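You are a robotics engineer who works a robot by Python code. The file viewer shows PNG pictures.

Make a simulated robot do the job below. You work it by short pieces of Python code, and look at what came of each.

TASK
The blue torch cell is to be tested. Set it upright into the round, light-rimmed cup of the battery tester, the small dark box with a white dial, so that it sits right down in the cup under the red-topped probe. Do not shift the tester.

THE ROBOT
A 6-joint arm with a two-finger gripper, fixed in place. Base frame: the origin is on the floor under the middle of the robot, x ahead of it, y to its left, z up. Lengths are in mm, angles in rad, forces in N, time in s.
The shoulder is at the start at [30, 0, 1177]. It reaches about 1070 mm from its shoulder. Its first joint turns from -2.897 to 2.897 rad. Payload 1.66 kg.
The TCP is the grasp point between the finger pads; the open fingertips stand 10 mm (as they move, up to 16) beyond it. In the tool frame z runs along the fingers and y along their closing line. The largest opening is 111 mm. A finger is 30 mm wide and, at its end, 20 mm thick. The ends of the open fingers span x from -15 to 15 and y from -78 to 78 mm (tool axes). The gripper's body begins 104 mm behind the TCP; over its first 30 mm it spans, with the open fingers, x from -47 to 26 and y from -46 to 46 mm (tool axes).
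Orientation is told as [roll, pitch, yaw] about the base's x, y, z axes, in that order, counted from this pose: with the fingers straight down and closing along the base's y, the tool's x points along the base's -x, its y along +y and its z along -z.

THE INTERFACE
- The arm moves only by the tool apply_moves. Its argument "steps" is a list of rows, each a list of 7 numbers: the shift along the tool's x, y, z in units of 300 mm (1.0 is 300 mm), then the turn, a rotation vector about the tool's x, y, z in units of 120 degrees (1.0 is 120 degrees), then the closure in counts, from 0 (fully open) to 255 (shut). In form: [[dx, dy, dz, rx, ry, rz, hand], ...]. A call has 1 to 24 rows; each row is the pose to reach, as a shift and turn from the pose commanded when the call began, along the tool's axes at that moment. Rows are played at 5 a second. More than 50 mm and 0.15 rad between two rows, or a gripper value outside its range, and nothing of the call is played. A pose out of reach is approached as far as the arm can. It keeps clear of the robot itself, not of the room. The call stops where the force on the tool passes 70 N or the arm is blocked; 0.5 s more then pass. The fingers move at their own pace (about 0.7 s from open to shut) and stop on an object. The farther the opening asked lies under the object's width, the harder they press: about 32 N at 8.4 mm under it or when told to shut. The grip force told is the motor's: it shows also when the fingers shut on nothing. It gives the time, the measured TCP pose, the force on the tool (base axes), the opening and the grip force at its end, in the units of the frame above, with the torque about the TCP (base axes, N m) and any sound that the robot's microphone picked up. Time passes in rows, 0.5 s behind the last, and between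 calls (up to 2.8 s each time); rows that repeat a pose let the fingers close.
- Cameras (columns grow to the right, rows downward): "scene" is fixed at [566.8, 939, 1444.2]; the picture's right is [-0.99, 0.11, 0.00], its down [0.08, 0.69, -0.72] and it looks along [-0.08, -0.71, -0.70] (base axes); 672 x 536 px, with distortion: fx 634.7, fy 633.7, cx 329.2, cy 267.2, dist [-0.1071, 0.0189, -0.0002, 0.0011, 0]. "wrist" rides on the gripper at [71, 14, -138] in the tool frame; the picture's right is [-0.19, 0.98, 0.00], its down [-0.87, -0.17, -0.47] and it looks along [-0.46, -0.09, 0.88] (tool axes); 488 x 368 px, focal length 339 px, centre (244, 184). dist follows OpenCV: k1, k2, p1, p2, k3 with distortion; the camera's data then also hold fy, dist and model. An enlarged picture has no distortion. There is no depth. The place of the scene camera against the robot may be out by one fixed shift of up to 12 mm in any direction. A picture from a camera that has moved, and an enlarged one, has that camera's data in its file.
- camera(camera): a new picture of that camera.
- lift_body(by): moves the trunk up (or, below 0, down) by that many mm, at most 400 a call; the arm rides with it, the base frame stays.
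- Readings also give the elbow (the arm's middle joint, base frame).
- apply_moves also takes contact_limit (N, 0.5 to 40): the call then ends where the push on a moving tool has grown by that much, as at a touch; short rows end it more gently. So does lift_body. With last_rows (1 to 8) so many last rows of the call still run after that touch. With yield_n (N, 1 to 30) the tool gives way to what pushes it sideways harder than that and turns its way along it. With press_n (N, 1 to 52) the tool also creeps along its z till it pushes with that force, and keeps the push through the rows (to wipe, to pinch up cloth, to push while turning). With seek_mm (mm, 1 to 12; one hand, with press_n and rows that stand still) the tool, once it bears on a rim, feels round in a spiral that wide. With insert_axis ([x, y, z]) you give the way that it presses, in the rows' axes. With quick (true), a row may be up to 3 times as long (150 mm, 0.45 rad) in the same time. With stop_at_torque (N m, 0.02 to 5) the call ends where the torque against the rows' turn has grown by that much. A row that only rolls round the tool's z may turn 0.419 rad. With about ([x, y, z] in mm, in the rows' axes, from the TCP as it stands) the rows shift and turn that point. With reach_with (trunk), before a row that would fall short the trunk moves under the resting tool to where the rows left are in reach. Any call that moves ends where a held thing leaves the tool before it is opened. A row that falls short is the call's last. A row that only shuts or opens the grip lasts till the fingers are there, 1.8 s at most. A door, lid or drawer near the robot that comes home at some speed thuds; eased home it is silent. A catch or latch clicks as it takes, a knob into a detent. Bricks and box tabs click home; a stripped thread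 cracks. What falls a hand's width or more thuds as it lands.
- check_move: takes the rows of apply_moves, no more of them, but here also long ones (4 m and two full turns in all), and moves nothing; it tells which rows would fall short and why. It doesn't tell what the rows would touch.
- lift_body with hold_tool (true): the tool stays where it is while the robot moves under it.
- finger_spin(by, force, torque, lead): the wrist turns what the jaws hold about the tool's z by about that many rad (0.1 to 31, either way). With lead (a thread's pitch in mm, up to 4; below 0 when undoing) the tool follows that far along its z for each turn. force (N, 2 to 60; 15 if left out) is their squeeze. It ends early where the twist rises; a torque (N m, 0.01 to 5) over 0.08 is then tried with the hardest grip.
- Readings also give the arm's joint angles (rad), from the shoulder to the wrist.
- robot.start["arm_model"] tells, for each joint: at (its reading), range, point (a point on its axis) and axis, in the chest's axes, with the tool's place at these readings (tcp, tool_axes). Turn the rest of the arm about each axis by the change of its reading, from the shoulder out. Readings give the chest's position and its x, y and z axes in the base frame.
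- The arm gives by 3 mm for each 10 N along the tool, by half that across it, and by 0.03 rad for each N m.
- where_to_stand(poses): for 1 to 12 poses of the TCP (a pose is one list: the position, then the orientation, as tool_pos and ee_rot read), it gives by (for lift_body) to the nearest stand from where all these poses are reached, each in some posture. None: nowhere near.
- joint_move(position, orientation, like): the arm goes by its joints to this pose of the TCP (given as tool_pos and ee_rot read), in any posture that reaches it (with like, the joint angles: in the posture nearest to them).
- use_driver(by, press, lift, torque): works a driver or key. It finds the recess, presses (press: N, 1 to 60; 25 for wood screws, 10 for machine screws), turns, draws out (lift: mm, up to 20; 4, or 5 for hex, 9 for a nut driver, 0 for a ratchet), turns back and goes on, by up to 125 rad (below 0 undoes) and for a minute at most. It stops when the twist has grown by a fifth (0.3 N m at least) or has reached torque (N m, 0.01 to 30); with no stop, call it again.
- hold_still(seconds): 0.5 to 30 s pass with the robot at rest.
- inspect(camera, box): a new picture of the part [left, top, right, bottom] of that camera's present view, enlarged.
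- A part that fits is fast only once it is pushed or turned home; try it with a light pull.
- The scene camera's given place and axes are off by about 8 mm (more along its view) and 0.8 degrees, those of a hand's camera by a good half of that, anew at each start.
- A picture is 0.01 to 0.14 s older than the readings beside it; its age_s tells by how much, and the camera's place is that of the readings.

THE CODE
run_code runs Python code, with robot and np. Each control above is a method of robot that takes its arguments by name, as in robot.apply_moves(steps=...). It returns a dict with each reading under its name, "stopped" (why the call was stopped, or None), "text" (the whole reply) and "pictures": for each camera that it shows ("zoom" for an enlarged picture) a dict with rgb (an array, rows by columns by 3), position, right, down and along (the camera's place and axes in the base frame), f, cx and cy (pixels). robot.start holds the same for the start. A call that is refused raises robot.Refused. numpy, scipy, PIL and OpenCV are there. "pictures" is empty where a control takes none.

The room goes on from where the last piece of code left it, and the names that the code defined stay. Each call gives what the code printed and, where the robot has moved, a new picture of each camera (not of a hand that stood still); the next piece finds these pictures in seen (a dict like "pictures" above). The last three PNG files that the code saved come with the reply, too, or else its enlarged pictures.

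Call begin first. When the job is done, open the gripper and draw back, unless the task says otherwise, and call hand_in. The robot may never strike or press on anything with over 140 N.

Request:
begin()

```text
The code runs in /workdir/runs/start0.
time_s: 0.0
tool_pos: [299.1, 332.6, 1050.2]
ee_rot: [0.001, 0.0, -0.001]
ft_force: [-0.8, 0.2, -0.5]
moment: [0.02, 0.02, 0.02]
width: 110.6
grasp_force: 0.1
joint angles: [-0.894, 0.222, 0.0, 2.349, 0.0, 1.571, 0.894]
elbow: [82.4, 64.1, 1541.9]
trunk travel left (down, up): [-175.0, 415.0]
chest position: [-0.2, -0.2, 1177.9]
chest axes: [[1.0, 0.0004, 0.0], [-0.0004, 1.0, 0.0], [0.0, 0.0, 1.0]]
at 0 s; pictures: scene, wrist
```

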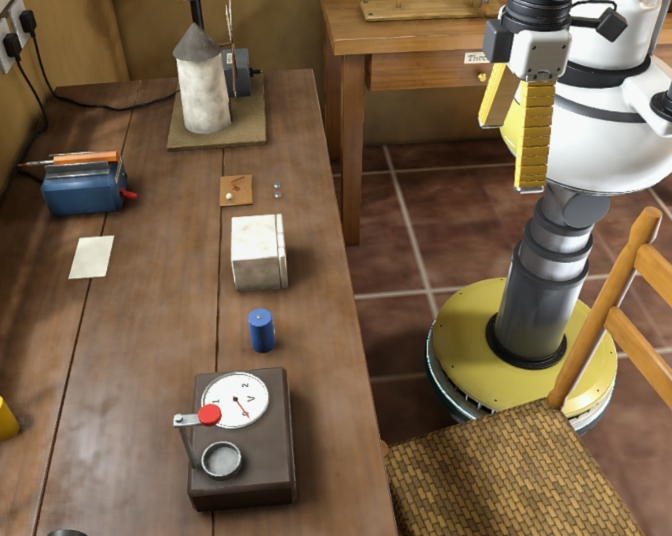

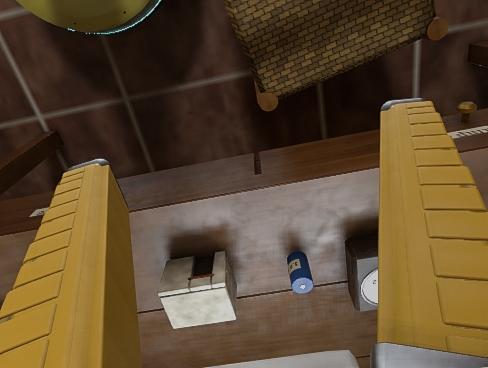

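```python
s=robot.start
for k,v in s.items():
    if k not in('pictures',): print(k,v)
for c,p in s['pictures'].items():
    print(c,{k:v for k,v in p.items() if k!='rgb'})
r=robot.inspect(camera='scene',box=[150,350,330,520])
r2=robot.inspect(camera='scene',box=[220,290,310,370])
r3=robot.inspect(camera='wrist',box=[260,215,390,325])
```

```text
stopped None
text time_s: 0.0
tool_pos: [299.1, 332.6, 1050.2]
ee_rot: [0.001, 0.0, -0.001]
ft_force: [-0.8, 0.2, -0.5]
moment: [0.02, 0.02, 0.02]
width: 110.6
grasp_force: 0.1
joint angles: [-0.894, 0.222, 0.0, 2.349, 0.0, 1.571, 0.894]
elbow: [82.4, 64.1, 1541.9]
trunk travel left (down, up): [-175.0, 415.0]
chest position: [-0.2, -0.2, 1177.9]
chest axes: [[1.0, 0.0004, 0.0], [-0.0004, 1.0, 0.0], [0.0, 0.0, 1.0]]
time_s 0.0
tool_pos [299.1, 332.6, 1050.2]
ee_rot [0.001, 0.0, -0.001]
ft_force [-0.8, 0.2, -0.5]
moment [0.02, 0.02, 0.02]
width 110.6
grasp_force 0.1
joint angles [-0.894, 0.222, 0.0, 2.349, 0.0, 1.571, 0.894]
elbow [82.4, 64.1, 1541.9]
trunk travel left (down, up) [-175.0, 415.0]
chest position [-0.2, -0.2, 1177.9]
chest axes [[1.0, 0.0004, 0.0], [-0.0004, 1.0, 0.0], [0.0, 0.0, 1.0]]
arm_model {'at': [-0.89378, 0.22148, 0.0, 2.34939, 0.0, 1.5708, 0.89326], 'range': [[-2.86234, 2.86234], [-0.90757, 1.46608], [0.0, 0.0], [0.48869, 2.9147], [-2.86234, 2.86234], [-2.00713, 2.00713], [-3.00197, 3.00197]], 'point': [[30.0, 0.0, -167.5], [30.0, 0.0, 0.0], [45.5, 19.2, 109.6], [81.5, 64.1, 365.3], [235.7, 255.9, 122.5], [298.3, 333.8, 122.5], [298.3, 333.8, 57.5]], 'axis': [[0.0, 0.0, -1.0], [0.0, 0.0, 0.0], [0.0, 0.0, 0.0], [0.0, 0.0, 0.0], [0.6265, 0.7794, 0.0], [-0.7794, 0.6265, -0.0001], [0.0001, 0.0, -1.0]], 'slides': [False, False, False, False, False, False, False], 'tcp': [298.3, 333.8, -127.3], 'tool_axes': [[-1.0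, -0.0004, -0.0001], [-0.0004, 1.0, 0.0], [0.0001, 0.0, -1.0]]}
scene {'position': array([ 566.8,  939. , 1444.2]), 'right': array([-0.994 ,  0.1091,  0.    ]), 'down': array([ 0.0762,  0.694 , -0.7159]), 'along': array([-0.0781, -0.7117, -0.6982]), 'f': 634.7, 'cx': 329.2, 'cy': 267.2, 'fy': 633.7, 'dist': array([-0.1071,  0.0189, -0.0002,  0.0011,  0.    ]), 'model': 'radial', 'age_s': 0.051}
wrist {'position': array([ 227.9,  348.6, 1188.2]), 'right': array([ 1.893e-01,  9.820e-01, -2.000e-04]), 'down': array([ 0.8656, -0.1667,  0.4722]), 'along': array([ 0.4637, -0.0895, -0.8815]), 'f': 339.2, 'cx': 244.0, 'cy': 184.0, 'age_s': 0.022}
at 0 s; pictures: 002_zoom.png, 003_zoom.png, 004_zoom.png
```

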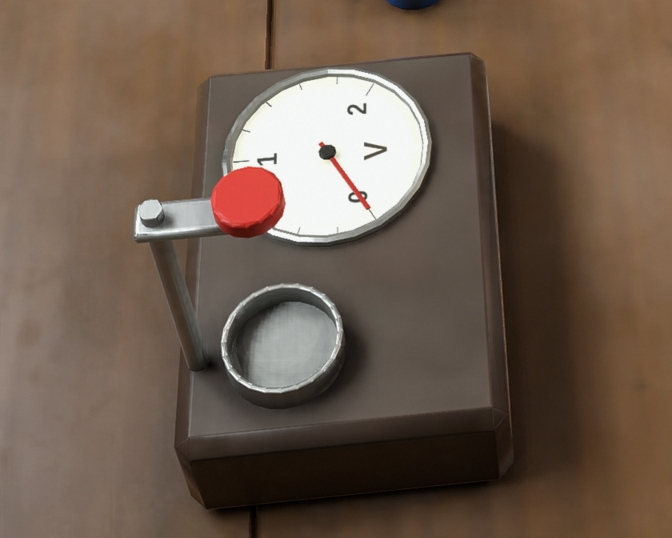

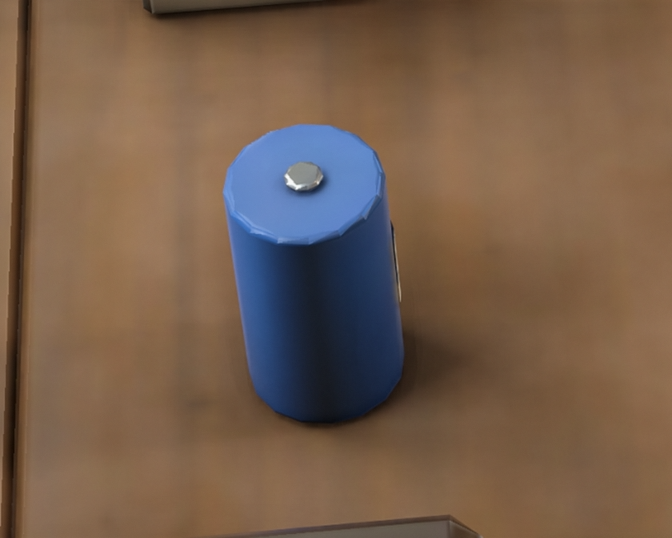

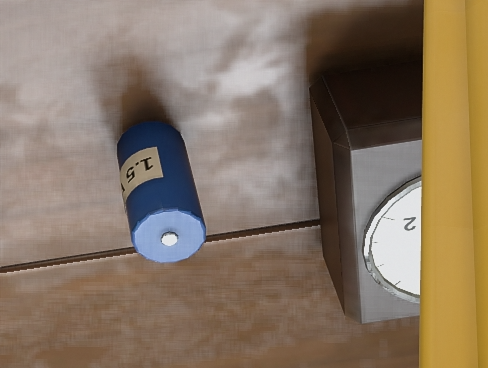

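```python
import cv2
from scipy.spatial.transform import Rotation as Rot
from PIL import Image
np.set_printoptions(precision=3,suppress=True,linewidth=150)
def ray(p,u,v):
    fy=p.get('fy',p['f'])
    x=(u-p['cx'])/p['f']; y=(v-p['cy'])/fy
    if p.get('dist') is not None:
        K=np.array([[p['f'],0,p['cx']],[0,fy,p['cy']],[0,0,1.]])
        x,y=cv2.undistortPoints(np.array([[[u,v]]],float),K,np.array(p['dist']))[0,0]
    d=x*np.array(p['right'])+y*np.array(p['down'])+np.array(p['along'])
    return np.array(p['position'],float),d/np.linalg.norm(d)
def proj(p,X):
    d=np.array(X,float)-p['position']
    c=np.array([d@p['right'],d@p['down'],d@p['along']])
    x,y=c[0]/c[2],c[1]/c[2]
    if p.get('dist') is not None:
        k1,k2,p1,p2,k3=p['dist'];r2=x*x+y*y;k=1+k1*r2+k2*r2**2+k3*r2**3
        x,y=x*k+2*p1*x*y+p2*(r2+2*x*x), y*k+p1*(r2+2*y*y)+2*p2*x*y
    return np.array([p['cx']+p['f']*x,p['cy']+p.get('fy',p['f'])*y])
def tri(*obs):
    A=np.zeros((3,3));b=np.zeros(3);R=[]
    for p,u,v in obs:
        o,d=ray(p,u,v);M=np.eye(3)-np.outer(d,d);A+=M;b+=M@o;R.append((o,M))
    X=np.linalg.solve(A,b)
    return X,[round(float(np.linalg.norm(M@(X-o))),2) for o,M in R]
def atz(p,u,v,z):
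    o,d=ray(p,u,v);return o+d*(z-o[2])/d[2]
Zt=r['pictures']['zoom'];Zc=r2['pictures']['zoom'];Zw=r3['pictures']['zoom']
for z in (Zt,Zc,Zw): print({k:v for k,v in z.items() if k!='rgb'})
print('cell nub',tri((Zc,304,175),(Zw,169,239)))
print('box corner',tri((Zt,472,56),(Zw,352,150)))
print('box corner2',tri((Zt,210,77),(Zw,361,322)))
```

```text
{'position': array([ 566.8,  939. , 1444.2]), 'right': array([-0.994,  0.109,  0.   ]), 'down': array([ 0.076,  0.694, -0.716]), 'along': array([-0.078, -0.712, -0.698]), 'f': 1927.0, 'cx': 614.5, 'cy': -252.4, 'age_s': 0.051}
{'position': array([ 566.8,  939. , 1444.2]), 'right': array([-0.994,  0.109,  0.   ]), 'down': array([ 0.076,  0.694, -0.716]), 'along': array([-0.078, -0.712, -0.698]), 'f': 4220.0, 'cx': 765.0, 'cy': -151.8, 'age_s': 0.051}
{'position': array([ 227.9,  348.6, 1188.2]), 'right': array([ 0.189,  0.982, -0.   ]), 'down': array([ 0.866, -0.167,  0.472]), 'along': array([ 0.464, -0.089, -0.881]), 'f': 1134.9, 'cx': -27.0, 'cy': -103.7, 'age_s': 0.022}
cell nub (array([602.438, 368.699, 813.29 ]), [8.66, 8.66])
box corner (array([577.617, 451.962, 803.021]), [7.28, 7.28])
box corner2 (array([683.497, 451.813, 804.699]), [7.07, 7.07])
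at 0 s; pictures: none, as the robot has not moved
```

```python
R0=np.diag([-1.,1,-1])
def Rof(e): return Rot.from_euler('xyz',e).as_matrix()@R0
def eof(R): return Rot.from_matrix(R@R0.T).as_euler('xyz')
state={'pos':np.array(s['tool_pos']),'R':Rof(s['ee_rot']),'hand':0}
def upd(res):
    state['pos']=np.array(res['tool_pos']);state['R']=Rof(res['ee_rot']);state['last']=res
def show(res):
    print({k:res.get(k) for k in ('time_s','tool_pos','ee_rot','ft_force','moment','width','grasp_force','stopped','joint angles','elbow')})
    for l in res['text'].split('\n'):
        if not l.startswith(('time_s','tool_pos','ee_rot','ft_force','moment','width','grasp_force','joint angles','elbow','chest','trunk')): print('  >',l)
def rows_to(pos,R,hand,step=35,astep=0.11,nmin=1):
    p0,Rc=state['pos'],state['R']
    d=Rc.T@(np.array(pos,float)-p0); rv=Rot.from_matrix(Rc.T@R).as_rotvec()
    n=max(nmin,int(np.ceil(np.linalg.norm(d)/step)),int(np.ceil(np.linalg.norm(rv)/astep)))
    return [list(map(float,np.r_[d*k/n/300,rv*k/n/np.radians(120)]))+[hand] for k in range(1,n+1)]
def goto(pos,R=None,hand=None,step=35,astep=0.11,quiet=False,**kw):
    if R is None:R=state['R']
    if hand is None:hand=state['hand']
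    state['hand']=hand
    while True:
        rows=rows_to(pos,R,hand,step,astep)
        res=robot.apply_moves(steps=rows[:24],**kw);upd(res)
        if res['stopped'] or len(rows)<=24:break
    if not quiet: show(res)
    return res
def chk(pos,R,hand=0):
    print(robot.check_move(steps=rows_to(pos,R,hand,60,0.2)[:24])['text'])
S=s['pictures']['scene'];W0=s['pictures']['wrist']
for z in (800,900,1000): print('chair post top',atz(S,651,212,z))
print('chair leg',tri((S,384,447),(W0,267,100)))
print('post at seat',atz(S,553,403,450))
res=goto([480,520,1050],R0)
W1=res['pictures']['wrist']
```

```text
chair post top [-45.466 210.642 800.   ]
chair post top [ 49.577 323.706 900.   ]
chair post top [ 144.62  436.77 1000.  ]
chair leg (array([415.963, 368.982, 435.486]), [11.37, 11.37])
post at seat [ 80.344 332.565 450.   ]
{'time_s': 2.1, 'tool_pos': [479.4, 521.6, 1049.8], 'ee_rot': [-0.003, 0.003, 0.0], 'ft_force': [-0.5, -0.8, -0.2], 'moment': [0.02, -0.06, 0.02], 'width': 110.6, 'grasp_force': 0.1, 'stopped': None, 'joint angles': [-0.86, 0.813, 0.0, 1.976, 0.0, 1.576, 0.859], 'elbow': [206.1, 205.6, 1433.3]}
  > joints allow a turn about the tool's z of: [2.094, -3.84]
Traceback (most recent call last):
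  File "code3", line 34, in <module>
    W1=res['pictures']['wrist']
       ~~~~~~~~~~~~~~~^^^^^^^^^
KeyError: 'wrist'
at 2 s; pictures: scene, wrist
```

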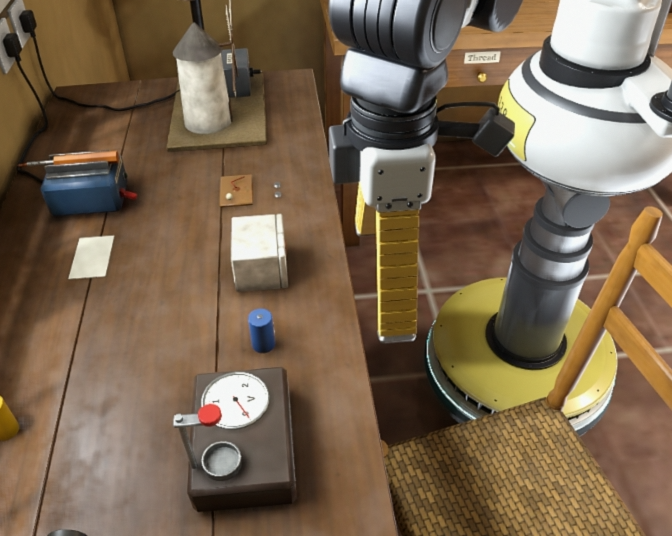

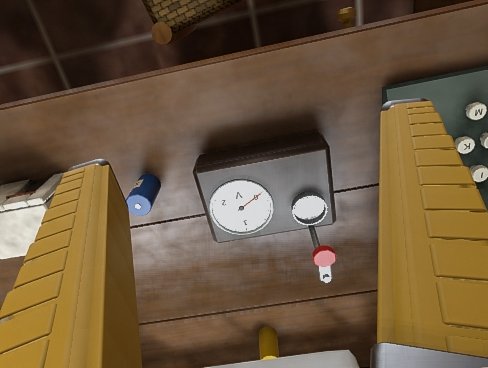

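```python
W1=seen['wrist']
def zoom(box,cam='wrist'):
    return robot.inspect(camera=cam,box=box)['pictures']['zoom']
A1=zoom([260,175,380,295]);B1=zoom([105,160,185,230]);C1=zoom([180,120,345,250])
print(W1['position'])
```

```text
[ 408.   536.1 1188.7]
at 2 s; pictures: 007_zoom.png, 008_zoom.png, 009_zoom.png
```

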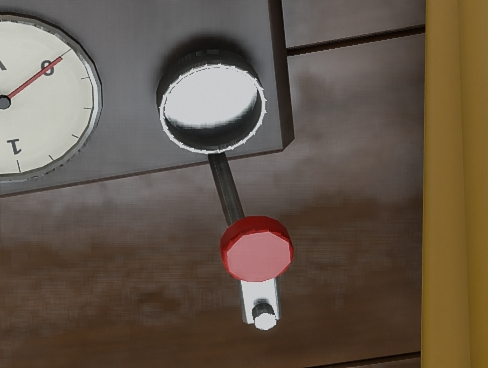

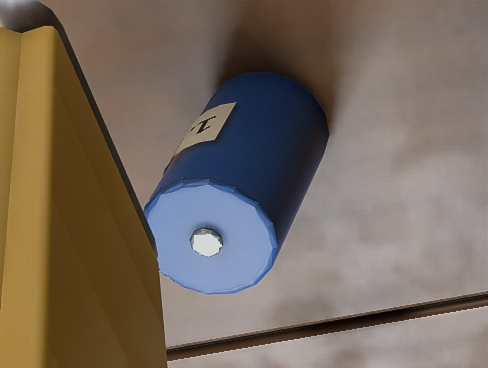

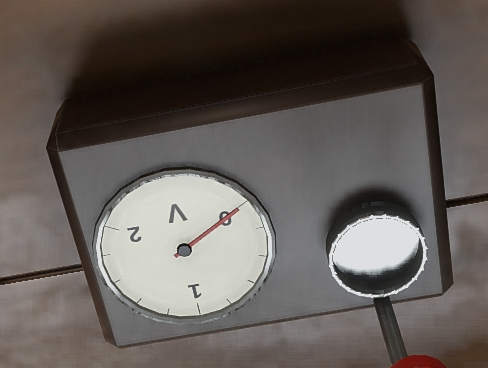

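```python
print('nub',tri((Zw,169,239),(B1,206,243)))
print('corner',tri((Zw,352,150),(C1,60,151)))
print('corner2',tri((Zw,361,322),(C1,120,347)))
print('hub',tri((Zt,327,152),(C1,185,250)))
print('cup',tri((Zt,282,338),(A1,213,108)))
print('red',tri((Zt,247,198),(A1,257,254)))
print('bolt',tri((Zt,151,209),(A1,265,321)))
res=goto([600,560,1030],R0)
W2=robot.camera(camera='wrist')['pictures']['wrist']
```

```text
nub (array([601.903, 362.203, 825.685]), [1.89, 1.89])
corner (array([576.486, 444.62 , 814.633]), [1.67, 1.67])
corner2 (array([686.546, 446.009, 811.596]), [1.98, 1.98])
hub (array([637.689, 490.801, 802.152]), [8.15, 8.15])
cup (array([652.038, 577.361, 812.647]), [6.41, 6.41])
red (array([652.254, 577.444, 905.131]), [6.94, 6.94])
bolt (array([682.965, 577.95 , 905.483]), [7.23, 7.23])
{'time_s': 3.4, 'tool_pos': [599.2, 560.3, 1031.9], 'ee_rot': [-0.003, 0.005, 0.001], 'ft_force': [-0.4, 0.0, 0.1], 'moment': [0.0, -0.01, 0.02], 'width': 110.6, 'grasp_force': 0.2, 'stopped': None, 'joint angles': [-0.777, 1.251, 0.0, 1.613, 0.002, 1.576, 0.777], 'elbow': [280.6, 249.3, 1294.9]}
  > joints allow a turn about the tool's z of: [2.094, -3.665]
at 3 s; pictures: scene, wrist
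```

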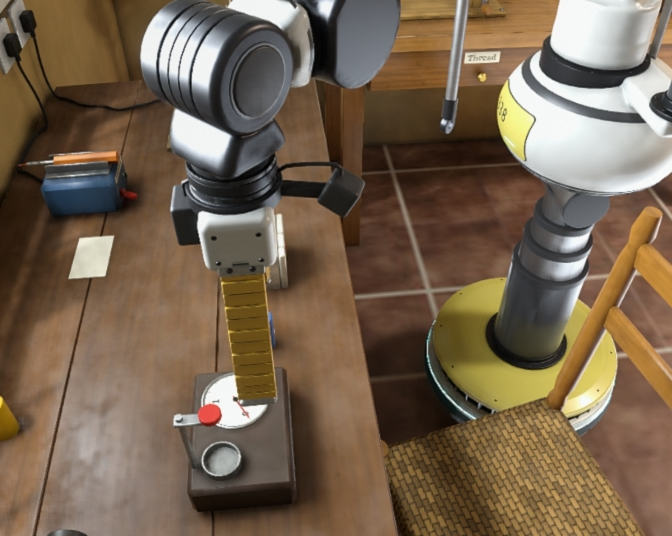

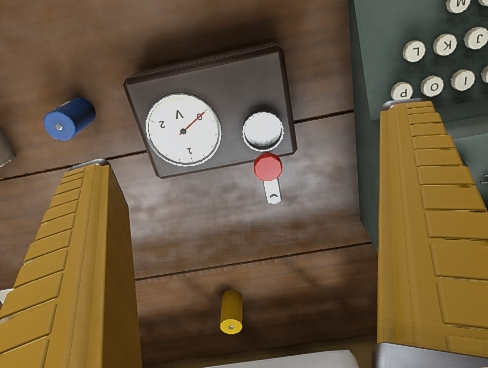

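```python
A2=zoom([205,100,325,210]);B2=zoom([30,85,110,150]);C2=zoom([115,35,310,190])
```

```text
at 3 s; pictures: 013_zoom.png, 014_zoom.png, 015_zoom.png
```

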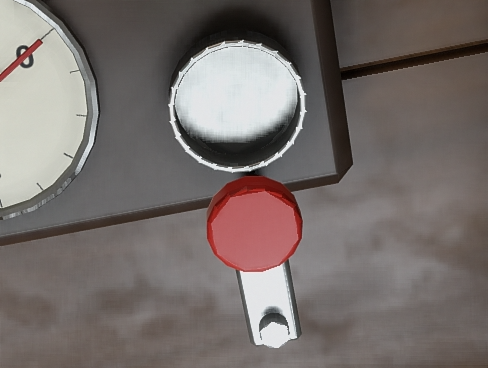

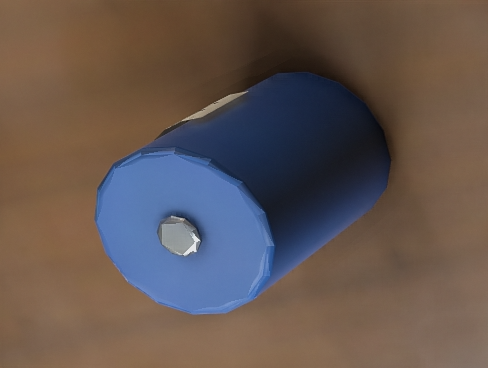

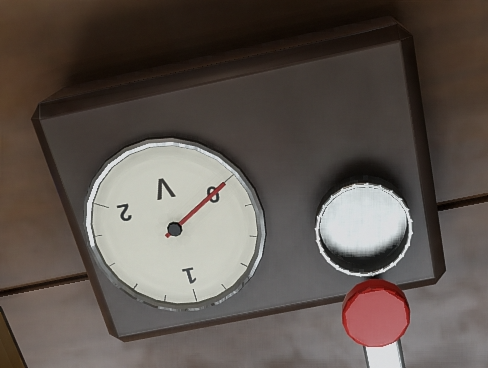

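```python
print('nub',tri((Zw,169,239),(B1,206,243),(B2,177,237)))
print('nub',tri((B1,206,243),(B2,177,237)))
print('corner',tri((Zw,352,150),(C1,60,151),(C2,42,120)))
print('hub',tri((C2,175,229),(C1,185,250)))
print('cup',tri((A2,237,106),(A1,213,108)))
print('red',tri((A2,255,231),(A1,257,254)))
print('bolt',tri((A2,274,333),(A1,265,321)))
print(robot.start['arm_model'])
def Rside(tilt,yaw=0.0,flip=True):
    # tilt: angle of fingers below horizontal; yaw: heading of fingers
    z=np.array([np.cos(tilt)*np.cos(yaw),np.cos(tilt)*np.sin(yaw),-np.sin(tilt)])
    y=np.array([-np.sin(yaw),np.cos(yaw),0.])*(-1 if flip else 1)
    return np.c_[np.cross(y,z),y,z]
for t in (20,30,45):
  for yw in (0,20):
    R=Rside(np.radians(t),np.radians(yw))
    e=eof(R)
    print(t,yw,e,robot.where_to_stand(poses=[[602,362,800,*e],[650,570,860,*e],[560,570,860,*e],[520,362,850,*e]])['text'])
```

```text
nub (array([602.377, 361.397, 826.404]), [3.04, 0.79, 2.34])
nub (array([603.097, 360.703, 827.654]), [0.85, 0.85])
corner (array([577.004, 443.752, 815.075]), [2.74, 0.66, 2.19])
hub (array([635.428, 486.921, 818.975]), [0.77, 0.77])
cup (array([649.231, 571.846, 826.79 ]), [0.75, 0.75])
red (array([651.659, 571.876, 914.566]), [0.7, 0.7])
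bolt (array([681.074, 572.13 , 915.852]), [0.64, 0.64])
{'at': [-0.89378, 0.22148, 0.0, 2.34939, 0.0, 1.5708, 0.89326], 'range': [[-2.86234, 2.86234], [-0.90757, 1.46608], [0.0, 0.0], [0.48869, 2.9147], [-2.86234, 2.86234], [-2.00713, 2.00713], [-3.00197, 3.00197]], 'point': [[30.0, 0.0, -167.5], [30.0, 0.0, 0.0], [45.5, 19.2, 109.6], [81.5, 64.1, 365.3], [235.7, 255.9, 122.5], [298.3, 333.8, 122.5], [298.3, 333.8, 57.5]], 'axis': [[0.0, 0.0, -1.0], [0.0, 0.0, 0.0], [0.0, 0.0, 0.0], [0.0, 0.0, 0.0], [0.6265, 0.7794, 0.0], [-0.7794, 0.6265, -0.0001], [0.0001, 0.0, -1.0]], 'slides': [False, False, False, False, False, False, False], 'tcp': [298.3, 333.8, -127.3], 'tool_axes': [[-1.0, -0.0004, -0.0001], [-0.0004, 1.0, 0.0], [0.0001, 0.0, -1.0]]}
20 0 [0.    1.222 3.142] by: None
20 20 [ 0.     1.222 -2.793] by: None
30 0 [0.    1.047 3.142] by: None
30 20 [ 0.     1.047 -2.793] by: None
45 0 [0.    0.785 3.142] by: -100.0
45 20 [ 0.     0.785 -2.793] by: -100.0
at 3 s; pictures: scene, wrist
```

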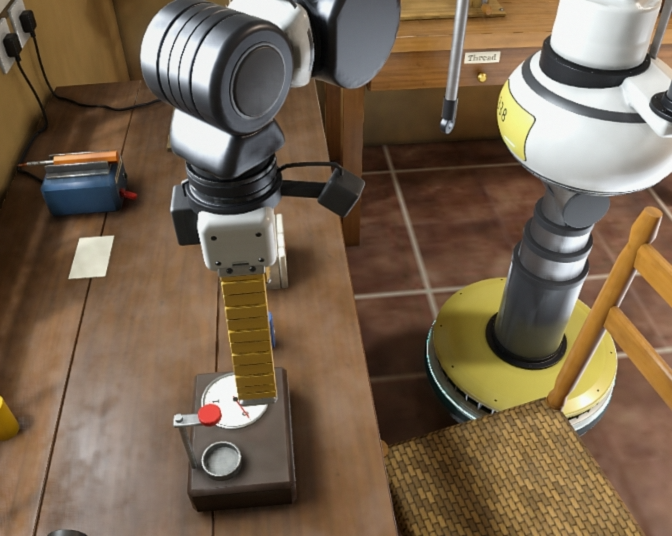

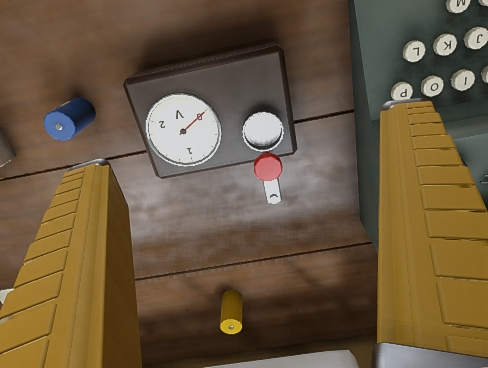

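```python
for t in (40,45,50,55):
  for yw in (0,15,30):
    R=Rside(np.radians(t),np.radians(yw),False)
    e=eof(R)
    print(t,yw,e,robot.where_to_stand(poses=[[602,362,805,*e],[650,570,855,*e],[560,570,880,*e],[540,362,860,*e]])['text'])
R45=Rside(np.radians(45),0,False)
chk([540,560,960],R45)
```

```text
40 0 [ 0.    -0.873  0.   ] by: -100.0
40 15 [ 0.    -0.873  0.262] by: -100.0
40 30 [ 0.    -0.873  0.524] by: -100.0
45 0 [ 0.    -0.785  0.   ] by: -100.0
45 15 [ 0.    -0.785  0.262] by: -100.0
45 30 [ 0.    -0.785  0.524] by: -100.0
50 0 [ 0.    -0.698  0.   ] by: -100.0
50 15 [-0.    -0.698  0.262] by: -100.0
50 30 [ 0.    -0.698  0.524] by: -100.0
55 0 [ 0.    -0.611  0.   ] by: -100.0
55 15 [ 0.    -0.611  0.262] by: -100.0
55 30 [ 0.    -0.611  0.524] by: 0.0
every row is in reach
at 3 s; pictures: scene, wrist
```

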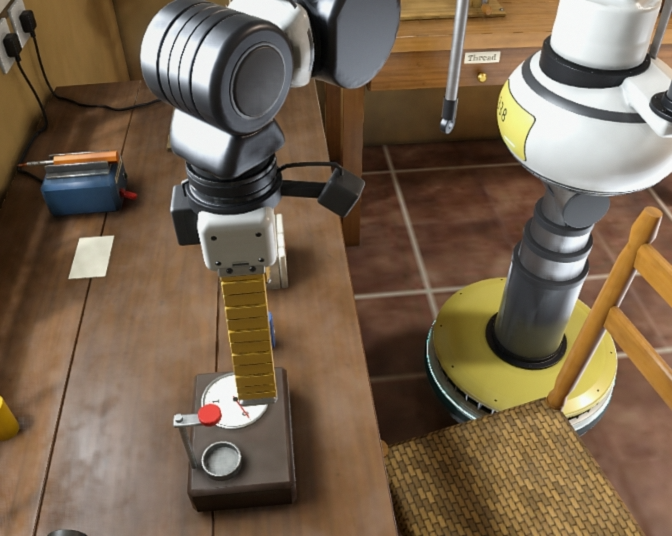

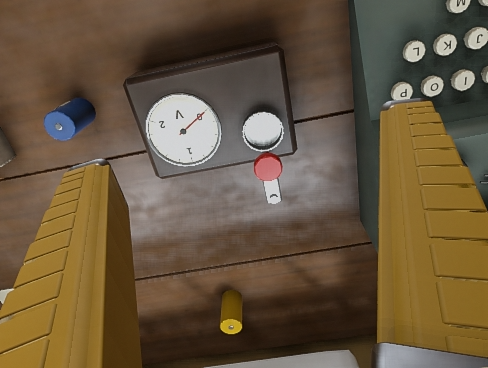

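```python
res=goto([540,560,980],R45)
W3=robot.camera(camera='wrist')['pictures']['wrist']
z=zoom([440,0,672,300],'scene')
```

```text
{'time_s': 5.4, 'tool_pos': [540.9, 559.2, 978.2], 'ee_rot': [0.012, -0.793, -0.003], 'ft_force': [0.1, -0.7, 0.3], 'moment': [-0.04, 0.01, -0.03], 'width': 110.6, 'grasp_force': 0.6, 'stopped': None, 'joint angles': [-1.033, 0.948, 0.0, 2.349, -0.712, 1.189, 1.175], 'elbow': [185.7, 260.6, 1396.5]}
  > joints allow a turn about the tool's z of: [1.745, -4.189]
at 5 s; pictures: scene, wrist, 039_zoom.png
```

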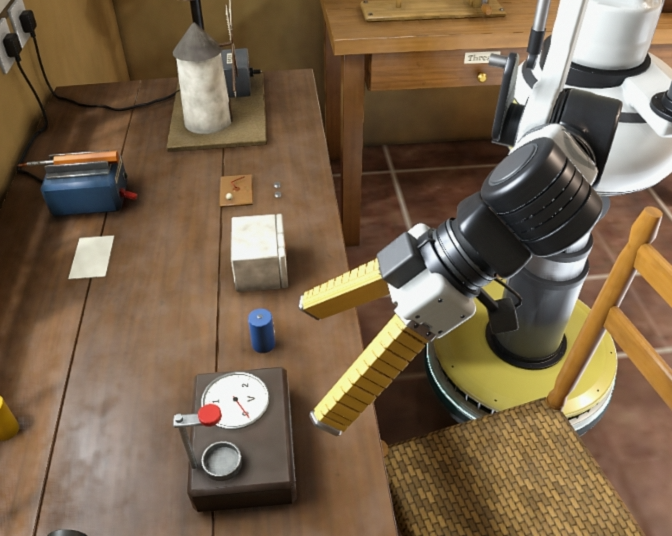

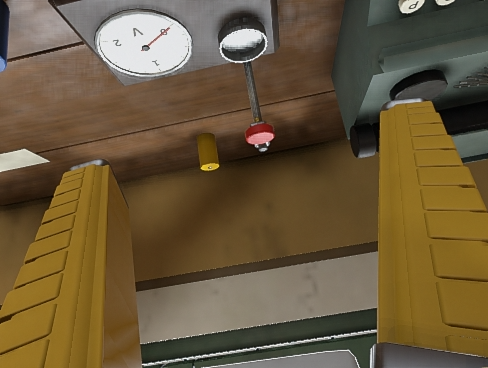

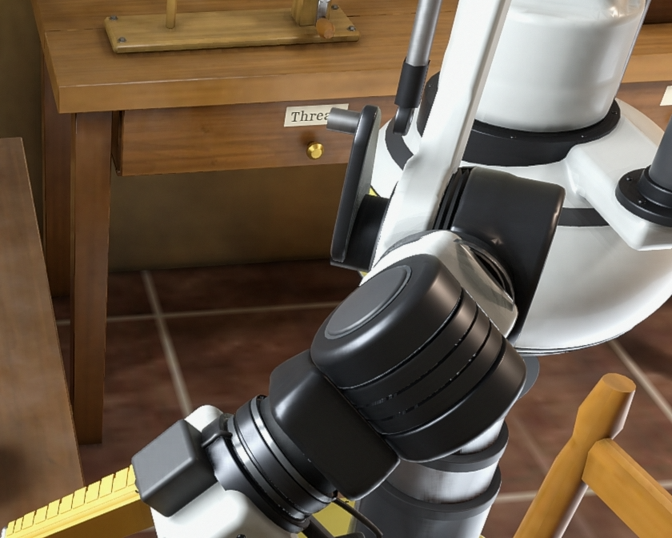

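```python
A3=zoom([205,5,305,160])
res=robot.lift_body(by=-55,hold_tool=True);upd(res);print(res['text'])
```

```text
time_s: 6.9
tool_pos: [540.6, 559.4, 978.0]
ee_rot: [0.009, -0.795, -0.003]
ft_force: [0.3, 0.6, -1.0]
moment: [-0.01, 0.0, -0.04]
width: 110.6
grasp_force: 0.1
joint angles: [-1.035, 0.853, 0.0, 2.25, -0.717, 1.192, 1.176]
elbow: [174.2, 244.0, 1367.5]
trunk travel left (down, up): [-120.0, 470.0]
chest position: [-0.1, -0.3, 1123.2]
chest axes: [[1.0, 0.0, 0.0], [0.0, 1.0, 0.0], [0.0, 0.0, 1.0]]
at 7 s; pictures: scene, wrist, 041_zoom.png
```

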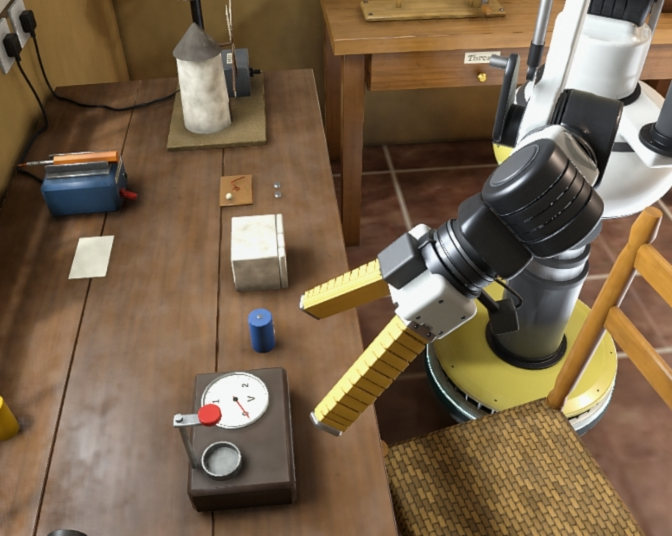

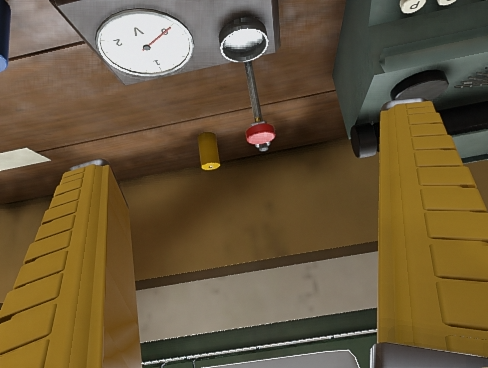

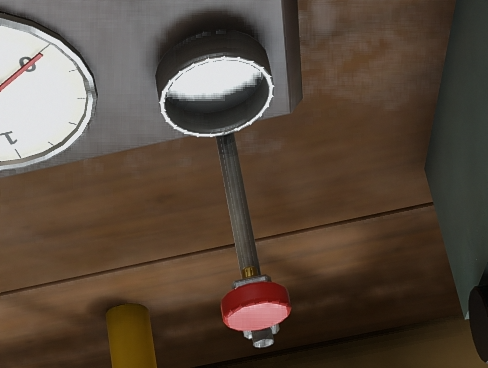

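```python
print('typewriter corner',atz(W1,383,88,765),atz(W1,383,88,790),'side',atz(W2,360,240,765),atz(W2,350,5,765))
res=robot.lift_body(by=-50,hold_tool=True);upd(res);show(res)
res=goto([535,545,870],R45,step=25)
W4=robot.camera(camera='wrist')['pictures']['wrist']
```

```text
typewriter corner [529.649 684.344 765.   ] [522.471 675.597 790.   ] side [863.93  684.565 765.   ] [549.845 683.934 765.   ]
{'time_s': 8.4, 'tool_pos': [540.6, 559.4, 978.4], 'ee_rot': [0.009, -0.795, -0.003], 'ft_force': [0.7, -0.3, -0.6], 'moment': [-0.01, -0.04, 0.02], 'width': 110.6, 'grasp_force': 0.0, 'stopped': None, 'joint angles': [-1.035, 0.771, 0.0, 2.147, -0.717, 1.192, 1.176], 'elbow': [164.9, 221.3, 1338.9]}
{'time_s': 9.8, 'tool_pos': [536.4, 545.3, 869.3], 'ee_rot': [0.001, -0.789, -0.003], 'ft_force': [0.5, 0.1, 0.0], 'moment': [0.01, 0.01, 0.0], 'width': 110.6, 'grasp_force': 0.1, 'stopped': None, 'joint angles': [-1.028, 0.929, 0.0, 2.384, -0.71, 1.197, 1.171], 'elbow': [185.1, 256.7, 1297.6]}
  > joints allow a turn about the tool's z of: [1.745, -4.189]
at 10 s; pictures: scene, wrist
```

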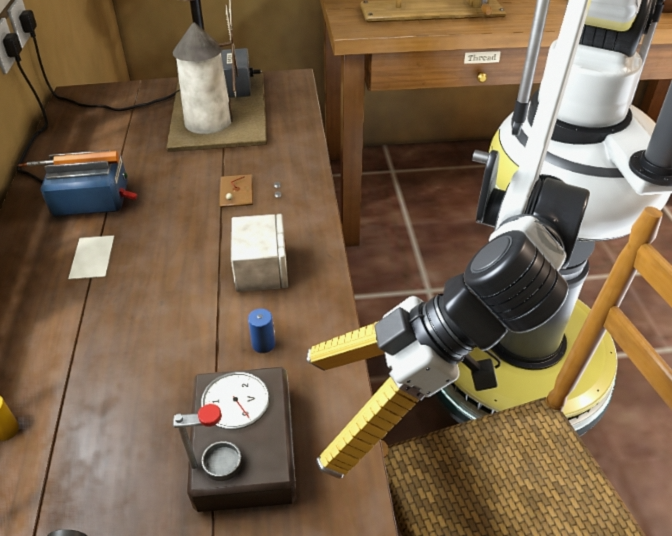

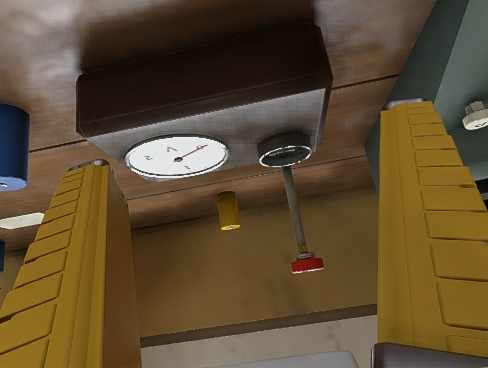

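```python
A4=zoom([245,120,327,182]);P4=zoom([265,225,347,287]);C4=zoom([115,105,240,199])
```

```text
at 10 s; pictures: 048_zoom.png, 049_zoom.png, 050_zoom.png
```

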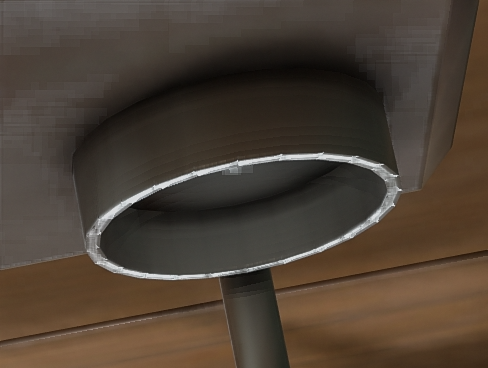

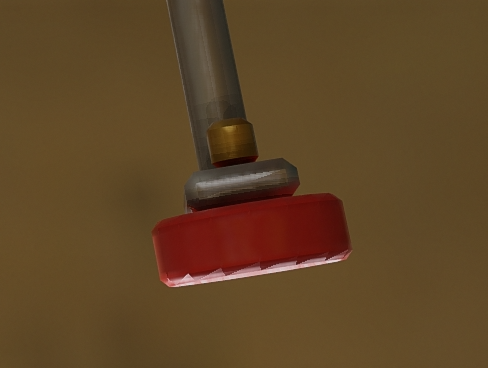

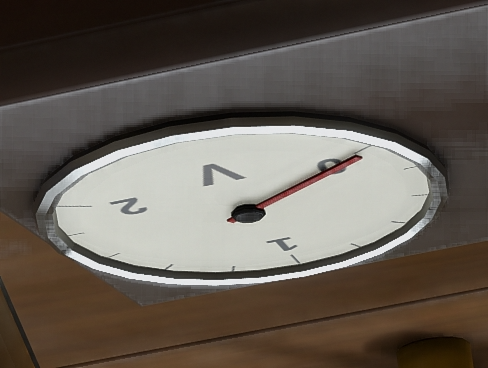

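```python
print('white box',atz(S,236,291,755),atz(S,287,288,755),'cell base',atz(S,263,344,755))
print(atz(W0,226,251,765),atz(W0,236,320,820))
res=goto([520,450,880],R45,step=30,quiet=True)
W5=robot.camera(camera='wrist')['pictures']['wrist']
res=goto([535,361,870],R45,hand=80,step=30)
W6=robot.camera(camera='wrist')['pictures']['wrist']
```

```text
white box [634.436 272.172 755.   ] [557.774 274.202 755.   ] cell base [597.679 378.365 755.   ]
[563.269 254.889 765.   ] [656.807 253.116 820.   ]
{'time_s': 12.2, 'tool_pos': [534.2, 361.8, 869.3], 'ee_rot': [-0.001, -0.786, -0.004], 'ft_force': [0.1, 0.6, 0.2], 'moment': [0.0, -0.03, -0.06], 'width': 76.1, 'grasp_force': 1.0, 'stopped': None, 'joint angles': [-0.836, 0.7, 0.0, 2.702, -0.642, 1.079, 1.005], 'elbow': [192.3, 175.3, 1359.3]}
  > joints allow a turn about the tool's z of: [1.92, -4.014]
at 12 s; pictures: scene, wrist
```

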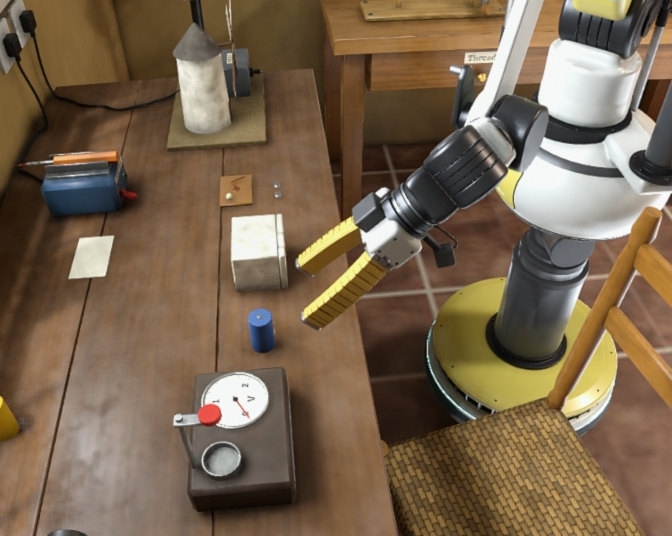

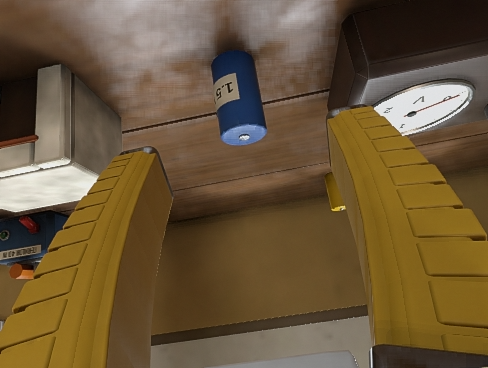

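```python
B6=zoom([170,42,310,148])
```

```text
at 12 s; pictures: 056_zoom.png
```

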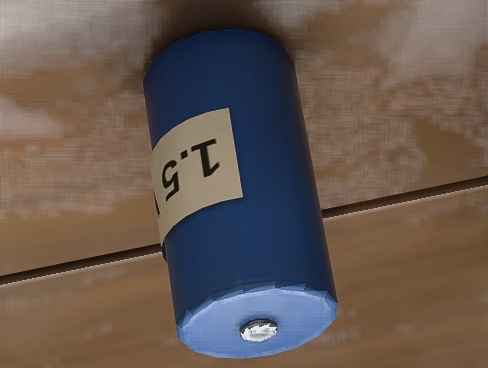

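```python
from scipy.optimize import least_squares
OBS={'nub':[(Zw,169,239),(B1,206,243),(B2,177,237),(B6,259,333)],
 'cup':[(A1,213,108),(A2,237,106),(A3,216.5,96.5),(A4,243,216)],
 'red':[(A1,257,254),(A2,255,231),(A3,257,316),(P4,257,272)],
 'hub':[(C1,185,250),(C2,175,229),(C4,248,212),(W3,146.5,47.3)],
 'corner':[(Zw,352,150),(C1,60,151),(C2,42,120)],
 'bolt':[(A1,265,321),(A2,274,333),(A3,263,343)],
 'yellow':[(W2,231.3,326.5),(W3,210,167),(W4,230.5,227.5)]}
def corr(p,c):
    Rm=np.c_[p['right'],p['down'],p['along']]
    q=dict(p);q['position']=p['position']+Rm@c[3:6]
    R2=Rm@Rot.from_rotvec(c[:3]).as_matrix()
    q['right'],q['down'],q['along']=R2.T
    return q
def ba(OBS):
    names=list(OBS)
    x0=np.r_[np.zeros(6),np.concatenate([tri(*OBS[n])[0] for n in names])]
    def f(x):
        o=[]
        for i,n in enumerate(names):
            X=x[6+3*i:9+3*i]
            for p,u,v in OBS[n]:
                q=corr(p,x[:6]);dist=np.linalg.norm(X-q['position'])
                o+=list((proj(q,X)-[u,v])/p['f']*dist/0.4)
        return np.r_[o,x[:3]/0.008,x[3:6]/4]
    so=least_squares(f,x0)
    cov=np.linalg.inv(so.jac.T@so.jac);sd=np.sqrt(np.diag(cov))
    print('cam',so.x[:6],sd[:6],'rms',np.sqrt(np.mean(so.fun[:-6]**2))*.4)
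    P={n:so.x[6+3*i:9+3*i] for i,n in enumerate(names)}
    for i,n in enumerate(names):print(n,P[n],sd[6+3*i:9+3*i])
    return so.x[:6],P
cc,P=ba(OBS)
def atx(p,u,v,x):
    o,d=ray(p,u,v);return o+d*(x-o[0])/d[0]
c=lambda p:corr(p,cc)
xc=P['cup'][0]
print('tip',atx(c(P4),230,121,P['red'][0]),'arm under',atx(c(P4),240,162,P['red'][0]-8))
print('cup L,R',atz(c(A2),169,106,P['cup'][2]),atz(c(A2),306,106,P['cup'][2]),'inner',atz(c(A2),175,106,P['cup'][2]),atz(c(A2),300,106,P['cup'][2]))
print('cup near rim',atx(c(A4),232,163,xc-21),'cup near base',atx(c(A4),215,81,xc-21))
print('cell top LR',atz(c(B6),177,330,P['nub'][2]-2),atz(c(B6),338,308,P['nub'][2]-2))
print('cell base near',atx(c(B6),215,30,P['nub'][0]-16.5),'top near',atx(c(B6),252,285,P['nub'][0]-16.5))
```

```text
cam [-0.008 -0.004  0.011  1.544 -1.627 11.092] [0.002 0.001 0.001 3.919 1.176 0.712] rms 0.2808703537819965
nub [607.979 359.462 817.205] [1.264 4.039 0.737]
cup [655.112 570.427 820.047] [1.096 4.032 0.884]
red [655.287 570.385 909.545] [0.816 4.019 0.999]
hub [641.261 486.604 810.699] [1.133 4.034 0.854]
corner [583.432 442.571 806.294] [1.251 4.051 0.869]
bolt [687.478 570.443 906.92 ] [0.973 4.026 1.094]
yellow [945.051 471.619 818.201] [1.018 4.067 1.527]
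tip [655.287 570.661 891.415] arm under [647.287 570.561 897.077]
cup L,R [650.943 549.693 820.047] [659.545 592.008 820.047] inner [651.319 551.547 820.047] [659.168 590.155 820.047]
cup near rim [634.112 569.402 820.683] cup near base [634.112 569.276 809.355]
cell top LR [603.895 343.404 815.205] [608.228 374.923 815.205]
cell base near [591.479 360.909 759.13 ] top near [591.479 360.284 815.116]
at 12 s; pictures: none, as the robot has not moved
```

```python
def grip(h,n=5):
    state['hand']=h
    res=robot.apply_moves(steps=[[0,0,0,0,0,0,h]]*n);upd(res);show(res);return res
def mark(p,pts,name,col=(255,0,0)):
    im=np.ascontiguousarray(p['rgb']).copy()
    for X in pts:
        u,v=proj(p,X);cv2.circle(im,(int(round(u)),int(round(v))),2,col,-1)
    Image.fromarray(im).save(name)
grip(180)
F=zoom([140,80,340,230])
T,Rt=state['pos'],state['R'];w=state['last']['width']/2
pts=[T+Rt@np.array([x,y,z]) for x in(-15,15) for y in(-w,w) for z in (0,10)]+[T]
mark(c(F),pts,'f_corr.png');mark(F,pts,'f_raw.png')
```

```text
{'time_s': 14.2, 'tool_pos': [536.5, 360.3, 870.4], 'ee_rot': [-0.003, -0.786, -0.004], 'ft_force': [0.1, 0.0, 0.3], 'moment': [-0.03, -0.02, 0.01], 'width': 33.8, 'grasp_force': 2.0, 'stopped': None, 'joint angles': [-0.834, 0.698, 0.0, 2.698, -0.642, 1.079, 1.004], 'elbow': [188.1, 178.7, 1358.0]}
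  > mean force: [0.02, 0.08, -0.1]
  > joints allow a turn about the tool's z of: [1.92, -4.014]
at 14 s; pictures: scene, wrist, f_corr.png, f_raw.png
```

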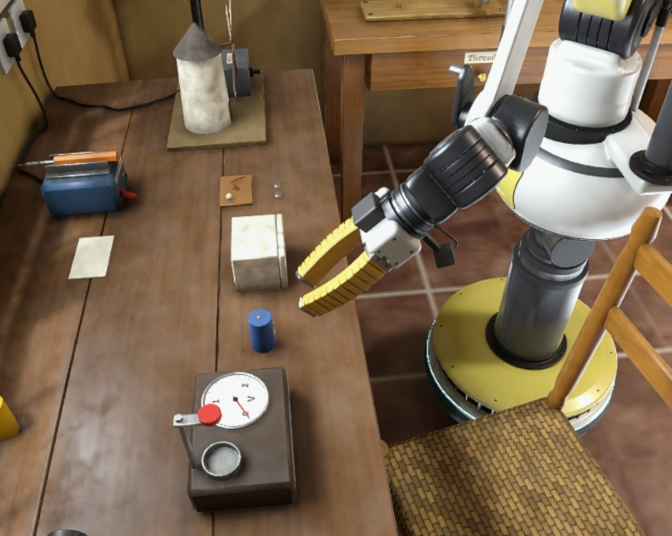

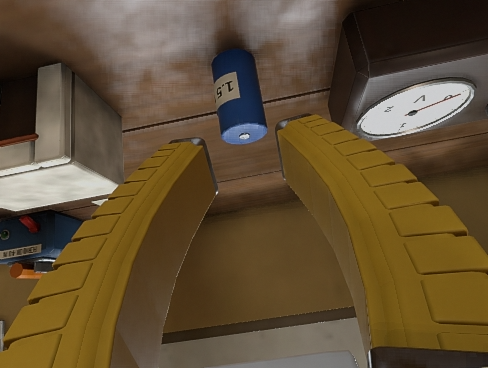

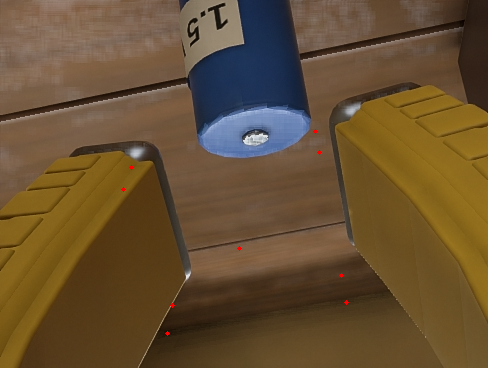

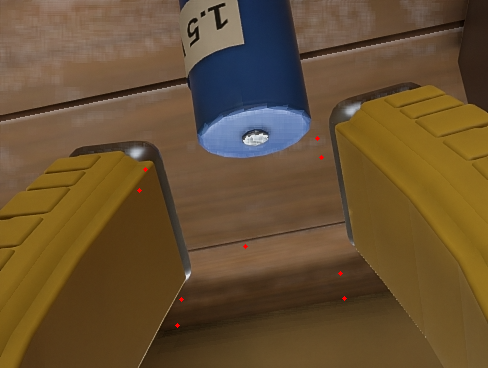

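```python
def tool(X): return state['R'].T@(X-state['pos'])
for nm,p in (('raw',F),('corr',c(F))):
    for (u,v) in ((158,155),(190,278),(331,112),(351,240),(257.5,196)):
        o,d=ray(p,u,v); out=[]
        for zt in (12,16,20):
            ot,dt=tool(o),state['R'].T@d
            out.append(ot+dt*(zt-ot[2])/dt[2])
        print(nm,u,v,*out)
SF=zoom([235,230,395,360],'scene')
```

```text
raw 158 155 [ 16.658 -14.141  12.   ] [ 15.22  -14.913  16.   ] [ 13.782 -15.685  20.   ]
raw 190 278 [-11.443 -14.21   12.   ] [-13.623 -14.984  16.   ] [-15.804 -15.758  20.   ]
raw 331 112 [18.903 20.238 12.   ] [17.524 20.374 16.   ] [16.146 20.51  20.   ]
raw 351 240 [-8.938 20.304 12.   ] [-11.052  20.442  16.   ] [-13.166  20.58   20.   ]
raw 257.5 196 [ 4.411  3.272 12.   ] [ 2.649  2.96  16.   ] [ 0.888  2.648 20.   ]
corr 158 155 [ 15.45  -11.892  12.   ] [ 13.985 -12.681  16.   ] [ 12.519 -13.47   20.   ]
corr 190 278 [-10.883 -12.302  12.   ] [-13.097 -13.103  16.   ] [-15.31  -13.904  20.   ]
corr 331 112 [17.175 20.206 12.   ] [15.758 20.328 16.   ] [14.341 20.451 20.   ]
corr 351 240 [-8.913 19.974 12.   ] [-11.071  20.089  16.   ] [-13.228  20.205  20.   ]
corr 257.5 196 [ 3.791  4.213 12.   ] [ 1.995  3.881 16.   ] [ 0.198  3.55  20.   ]
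at 14 s; pictures: 060_zoom.png
```

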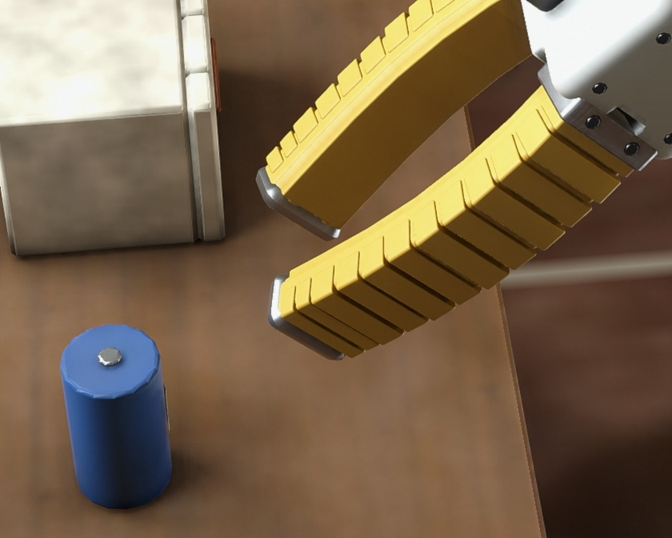

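```python
TF,RF=state['pos'].copy(),state['R'].copy()
SOBS={'nub':[(Zc,304,175)],'cup':[(Zt,282,338)],'red':[(Zt,247,198)],'hub':[(Zt,327,151)],'bolt':[(Zt,151,209)],'corner':[(Zt,469,58)]}
def ba2(OBS,SOBS):
    names=list(OBS);n0=13
    x0=np.r_[np.zeros(12),16,np.concatenate([tri(*OBS[n])[0] for n in names])]
    def f(x):
        o=[]
        for i,n in enumerate(names):
            X=x[n0+3*i:n0+3+3*i]
            for cam,L in ((x[:6],OBS[n]),(x[6:12],SOBS.get(n,[]))):
              for p,u,v in L:
                q=corr(p,cam);dist=np.linalg.norm(X-q['position'])
                o+=list((proj(q,X)-[u,v])/p['f']*dist/0.5)
        X=TF+RF@[0,0,x[12]]
        o+=list((proj(corr(F,x[:6]),X)-[257.5,196])/F['f']*165/0.5)
        o+=list((proj(corr(SF,x[6:12]),X)-[303,270])/SF['f']*800/2.5)
        return np.r_[o,x[:3]/0.008,x[3:6]/[3,3,5],x[6:9]/0.014,x[9:12]/12,(x[12]-16)/1.5]
    so=least_squares(f,x0)
    cov=np.linalg.inv(so.jac.T@so.jac);sd=np.sqrt(np.diag(cov))
    print('cam',so.x[:6],sd[:6],'scene',so.x[6:12],'zt',so.x[12],'rms',np.sqrt(np.mean(so.fun[:-13]**2))*.5,so.fun[-17:-13])
    P={n:so.x[n0+3*i:n0+3+3*i] for i,n in enumerate(names)}
    for i,n in enumerate(names):print(n,P[n],sd[n0+3*i:n0+3+3*i])
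    return so.x[:6],so.x[6:12],P
cc,cs,P=ba2(OBS,SOBS)
```

```text
cam [-0.009 -0.004  0.011 -1.862  0.231 11.652] [0.002 0.002 0.001 0.541 0.722 0.66 ] scene [  0.008  -0.015  -0.006  -1.443 -12.235   1.02 ] zt 16.420760718879748 rms 0.285982190507524 [-0.002  0.322 -0.889 -0.698]
nub [609.73  355.64  817.983] [0.963 0.685 0.632]
cup [656.636 566.602 821.018] [0.826 0.633 0.67 ]
red [656.595 566.6   910.769] [0.64  0.581 0.669]
hub [642.536 482.618 812.048] [0.871 0.666 0.639]
corner [585.075 438.698 807.207] [0.919 0.74  0.807]
bolt [688.246 566.542 908.514] [0.723 0.616 0.781]
yellow [945.627 467.824 820.132] [1.204 0.877 1.269]
at 14 s; pictures: none, as the robot has not moved
```

```python
G=np.array([609.7,355.6,805.5]);Tg=G-11*R45[:,2]
grip(90,3)
res=goto(Tg-30*R45[:,2],R45,step=15)
print(Tg-30*R45[:,2])
B7=zoom([160,50,340,186]);S7=zoom([225,270,345,370],'scene')
```

```text
{'time_s': 15.6, 'tool_pos': [536.5, 360.3, 870.4], 'ee_rot': [-0.003, -0.786, -0.004], 'ft_force': [0.6, -0.3, -0.6], 'moment': [0.0, 0.01, 0.0], 'width': 71.8, 'grasp_force': 1.3, 'stopped': None, 'joint angles': [-0.834, 0.698, 0.0, 2.698, -0.642, 1.079, 1.004], 'elbow': [188.1, 178.7, 1358.0]}
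  > mean force: [-0.06, -0.1, -0.04]
  > joints allow a turn about the tool's z of: [1.92, -4.014]
{'time_s': 16.8, 'tool_pos': [580.9, 356.7, 835.5], 'ee_rot': [-0.005, -0.787, 0.009], 'ft_force': [0.1, -0.9, -0.1], 'moment': [-0.02, 0.02, 0.01], 'width': 71.8, 'grasp_force': 0.9, 'stopped': None, 'joint angles': [-0.763, 0.824, 0.0, 2.721, -0.606, 1.033, 0.929], 'elbow': [228.0, 188.0, 1326.3]}
  > joints allow a turn about the tool's z of: [2.094, -3.84]
[580.709 355.6   834.491]
at 17 s; pictures: scene, wrist, 063_zoom.png, 064_zoom.png
```

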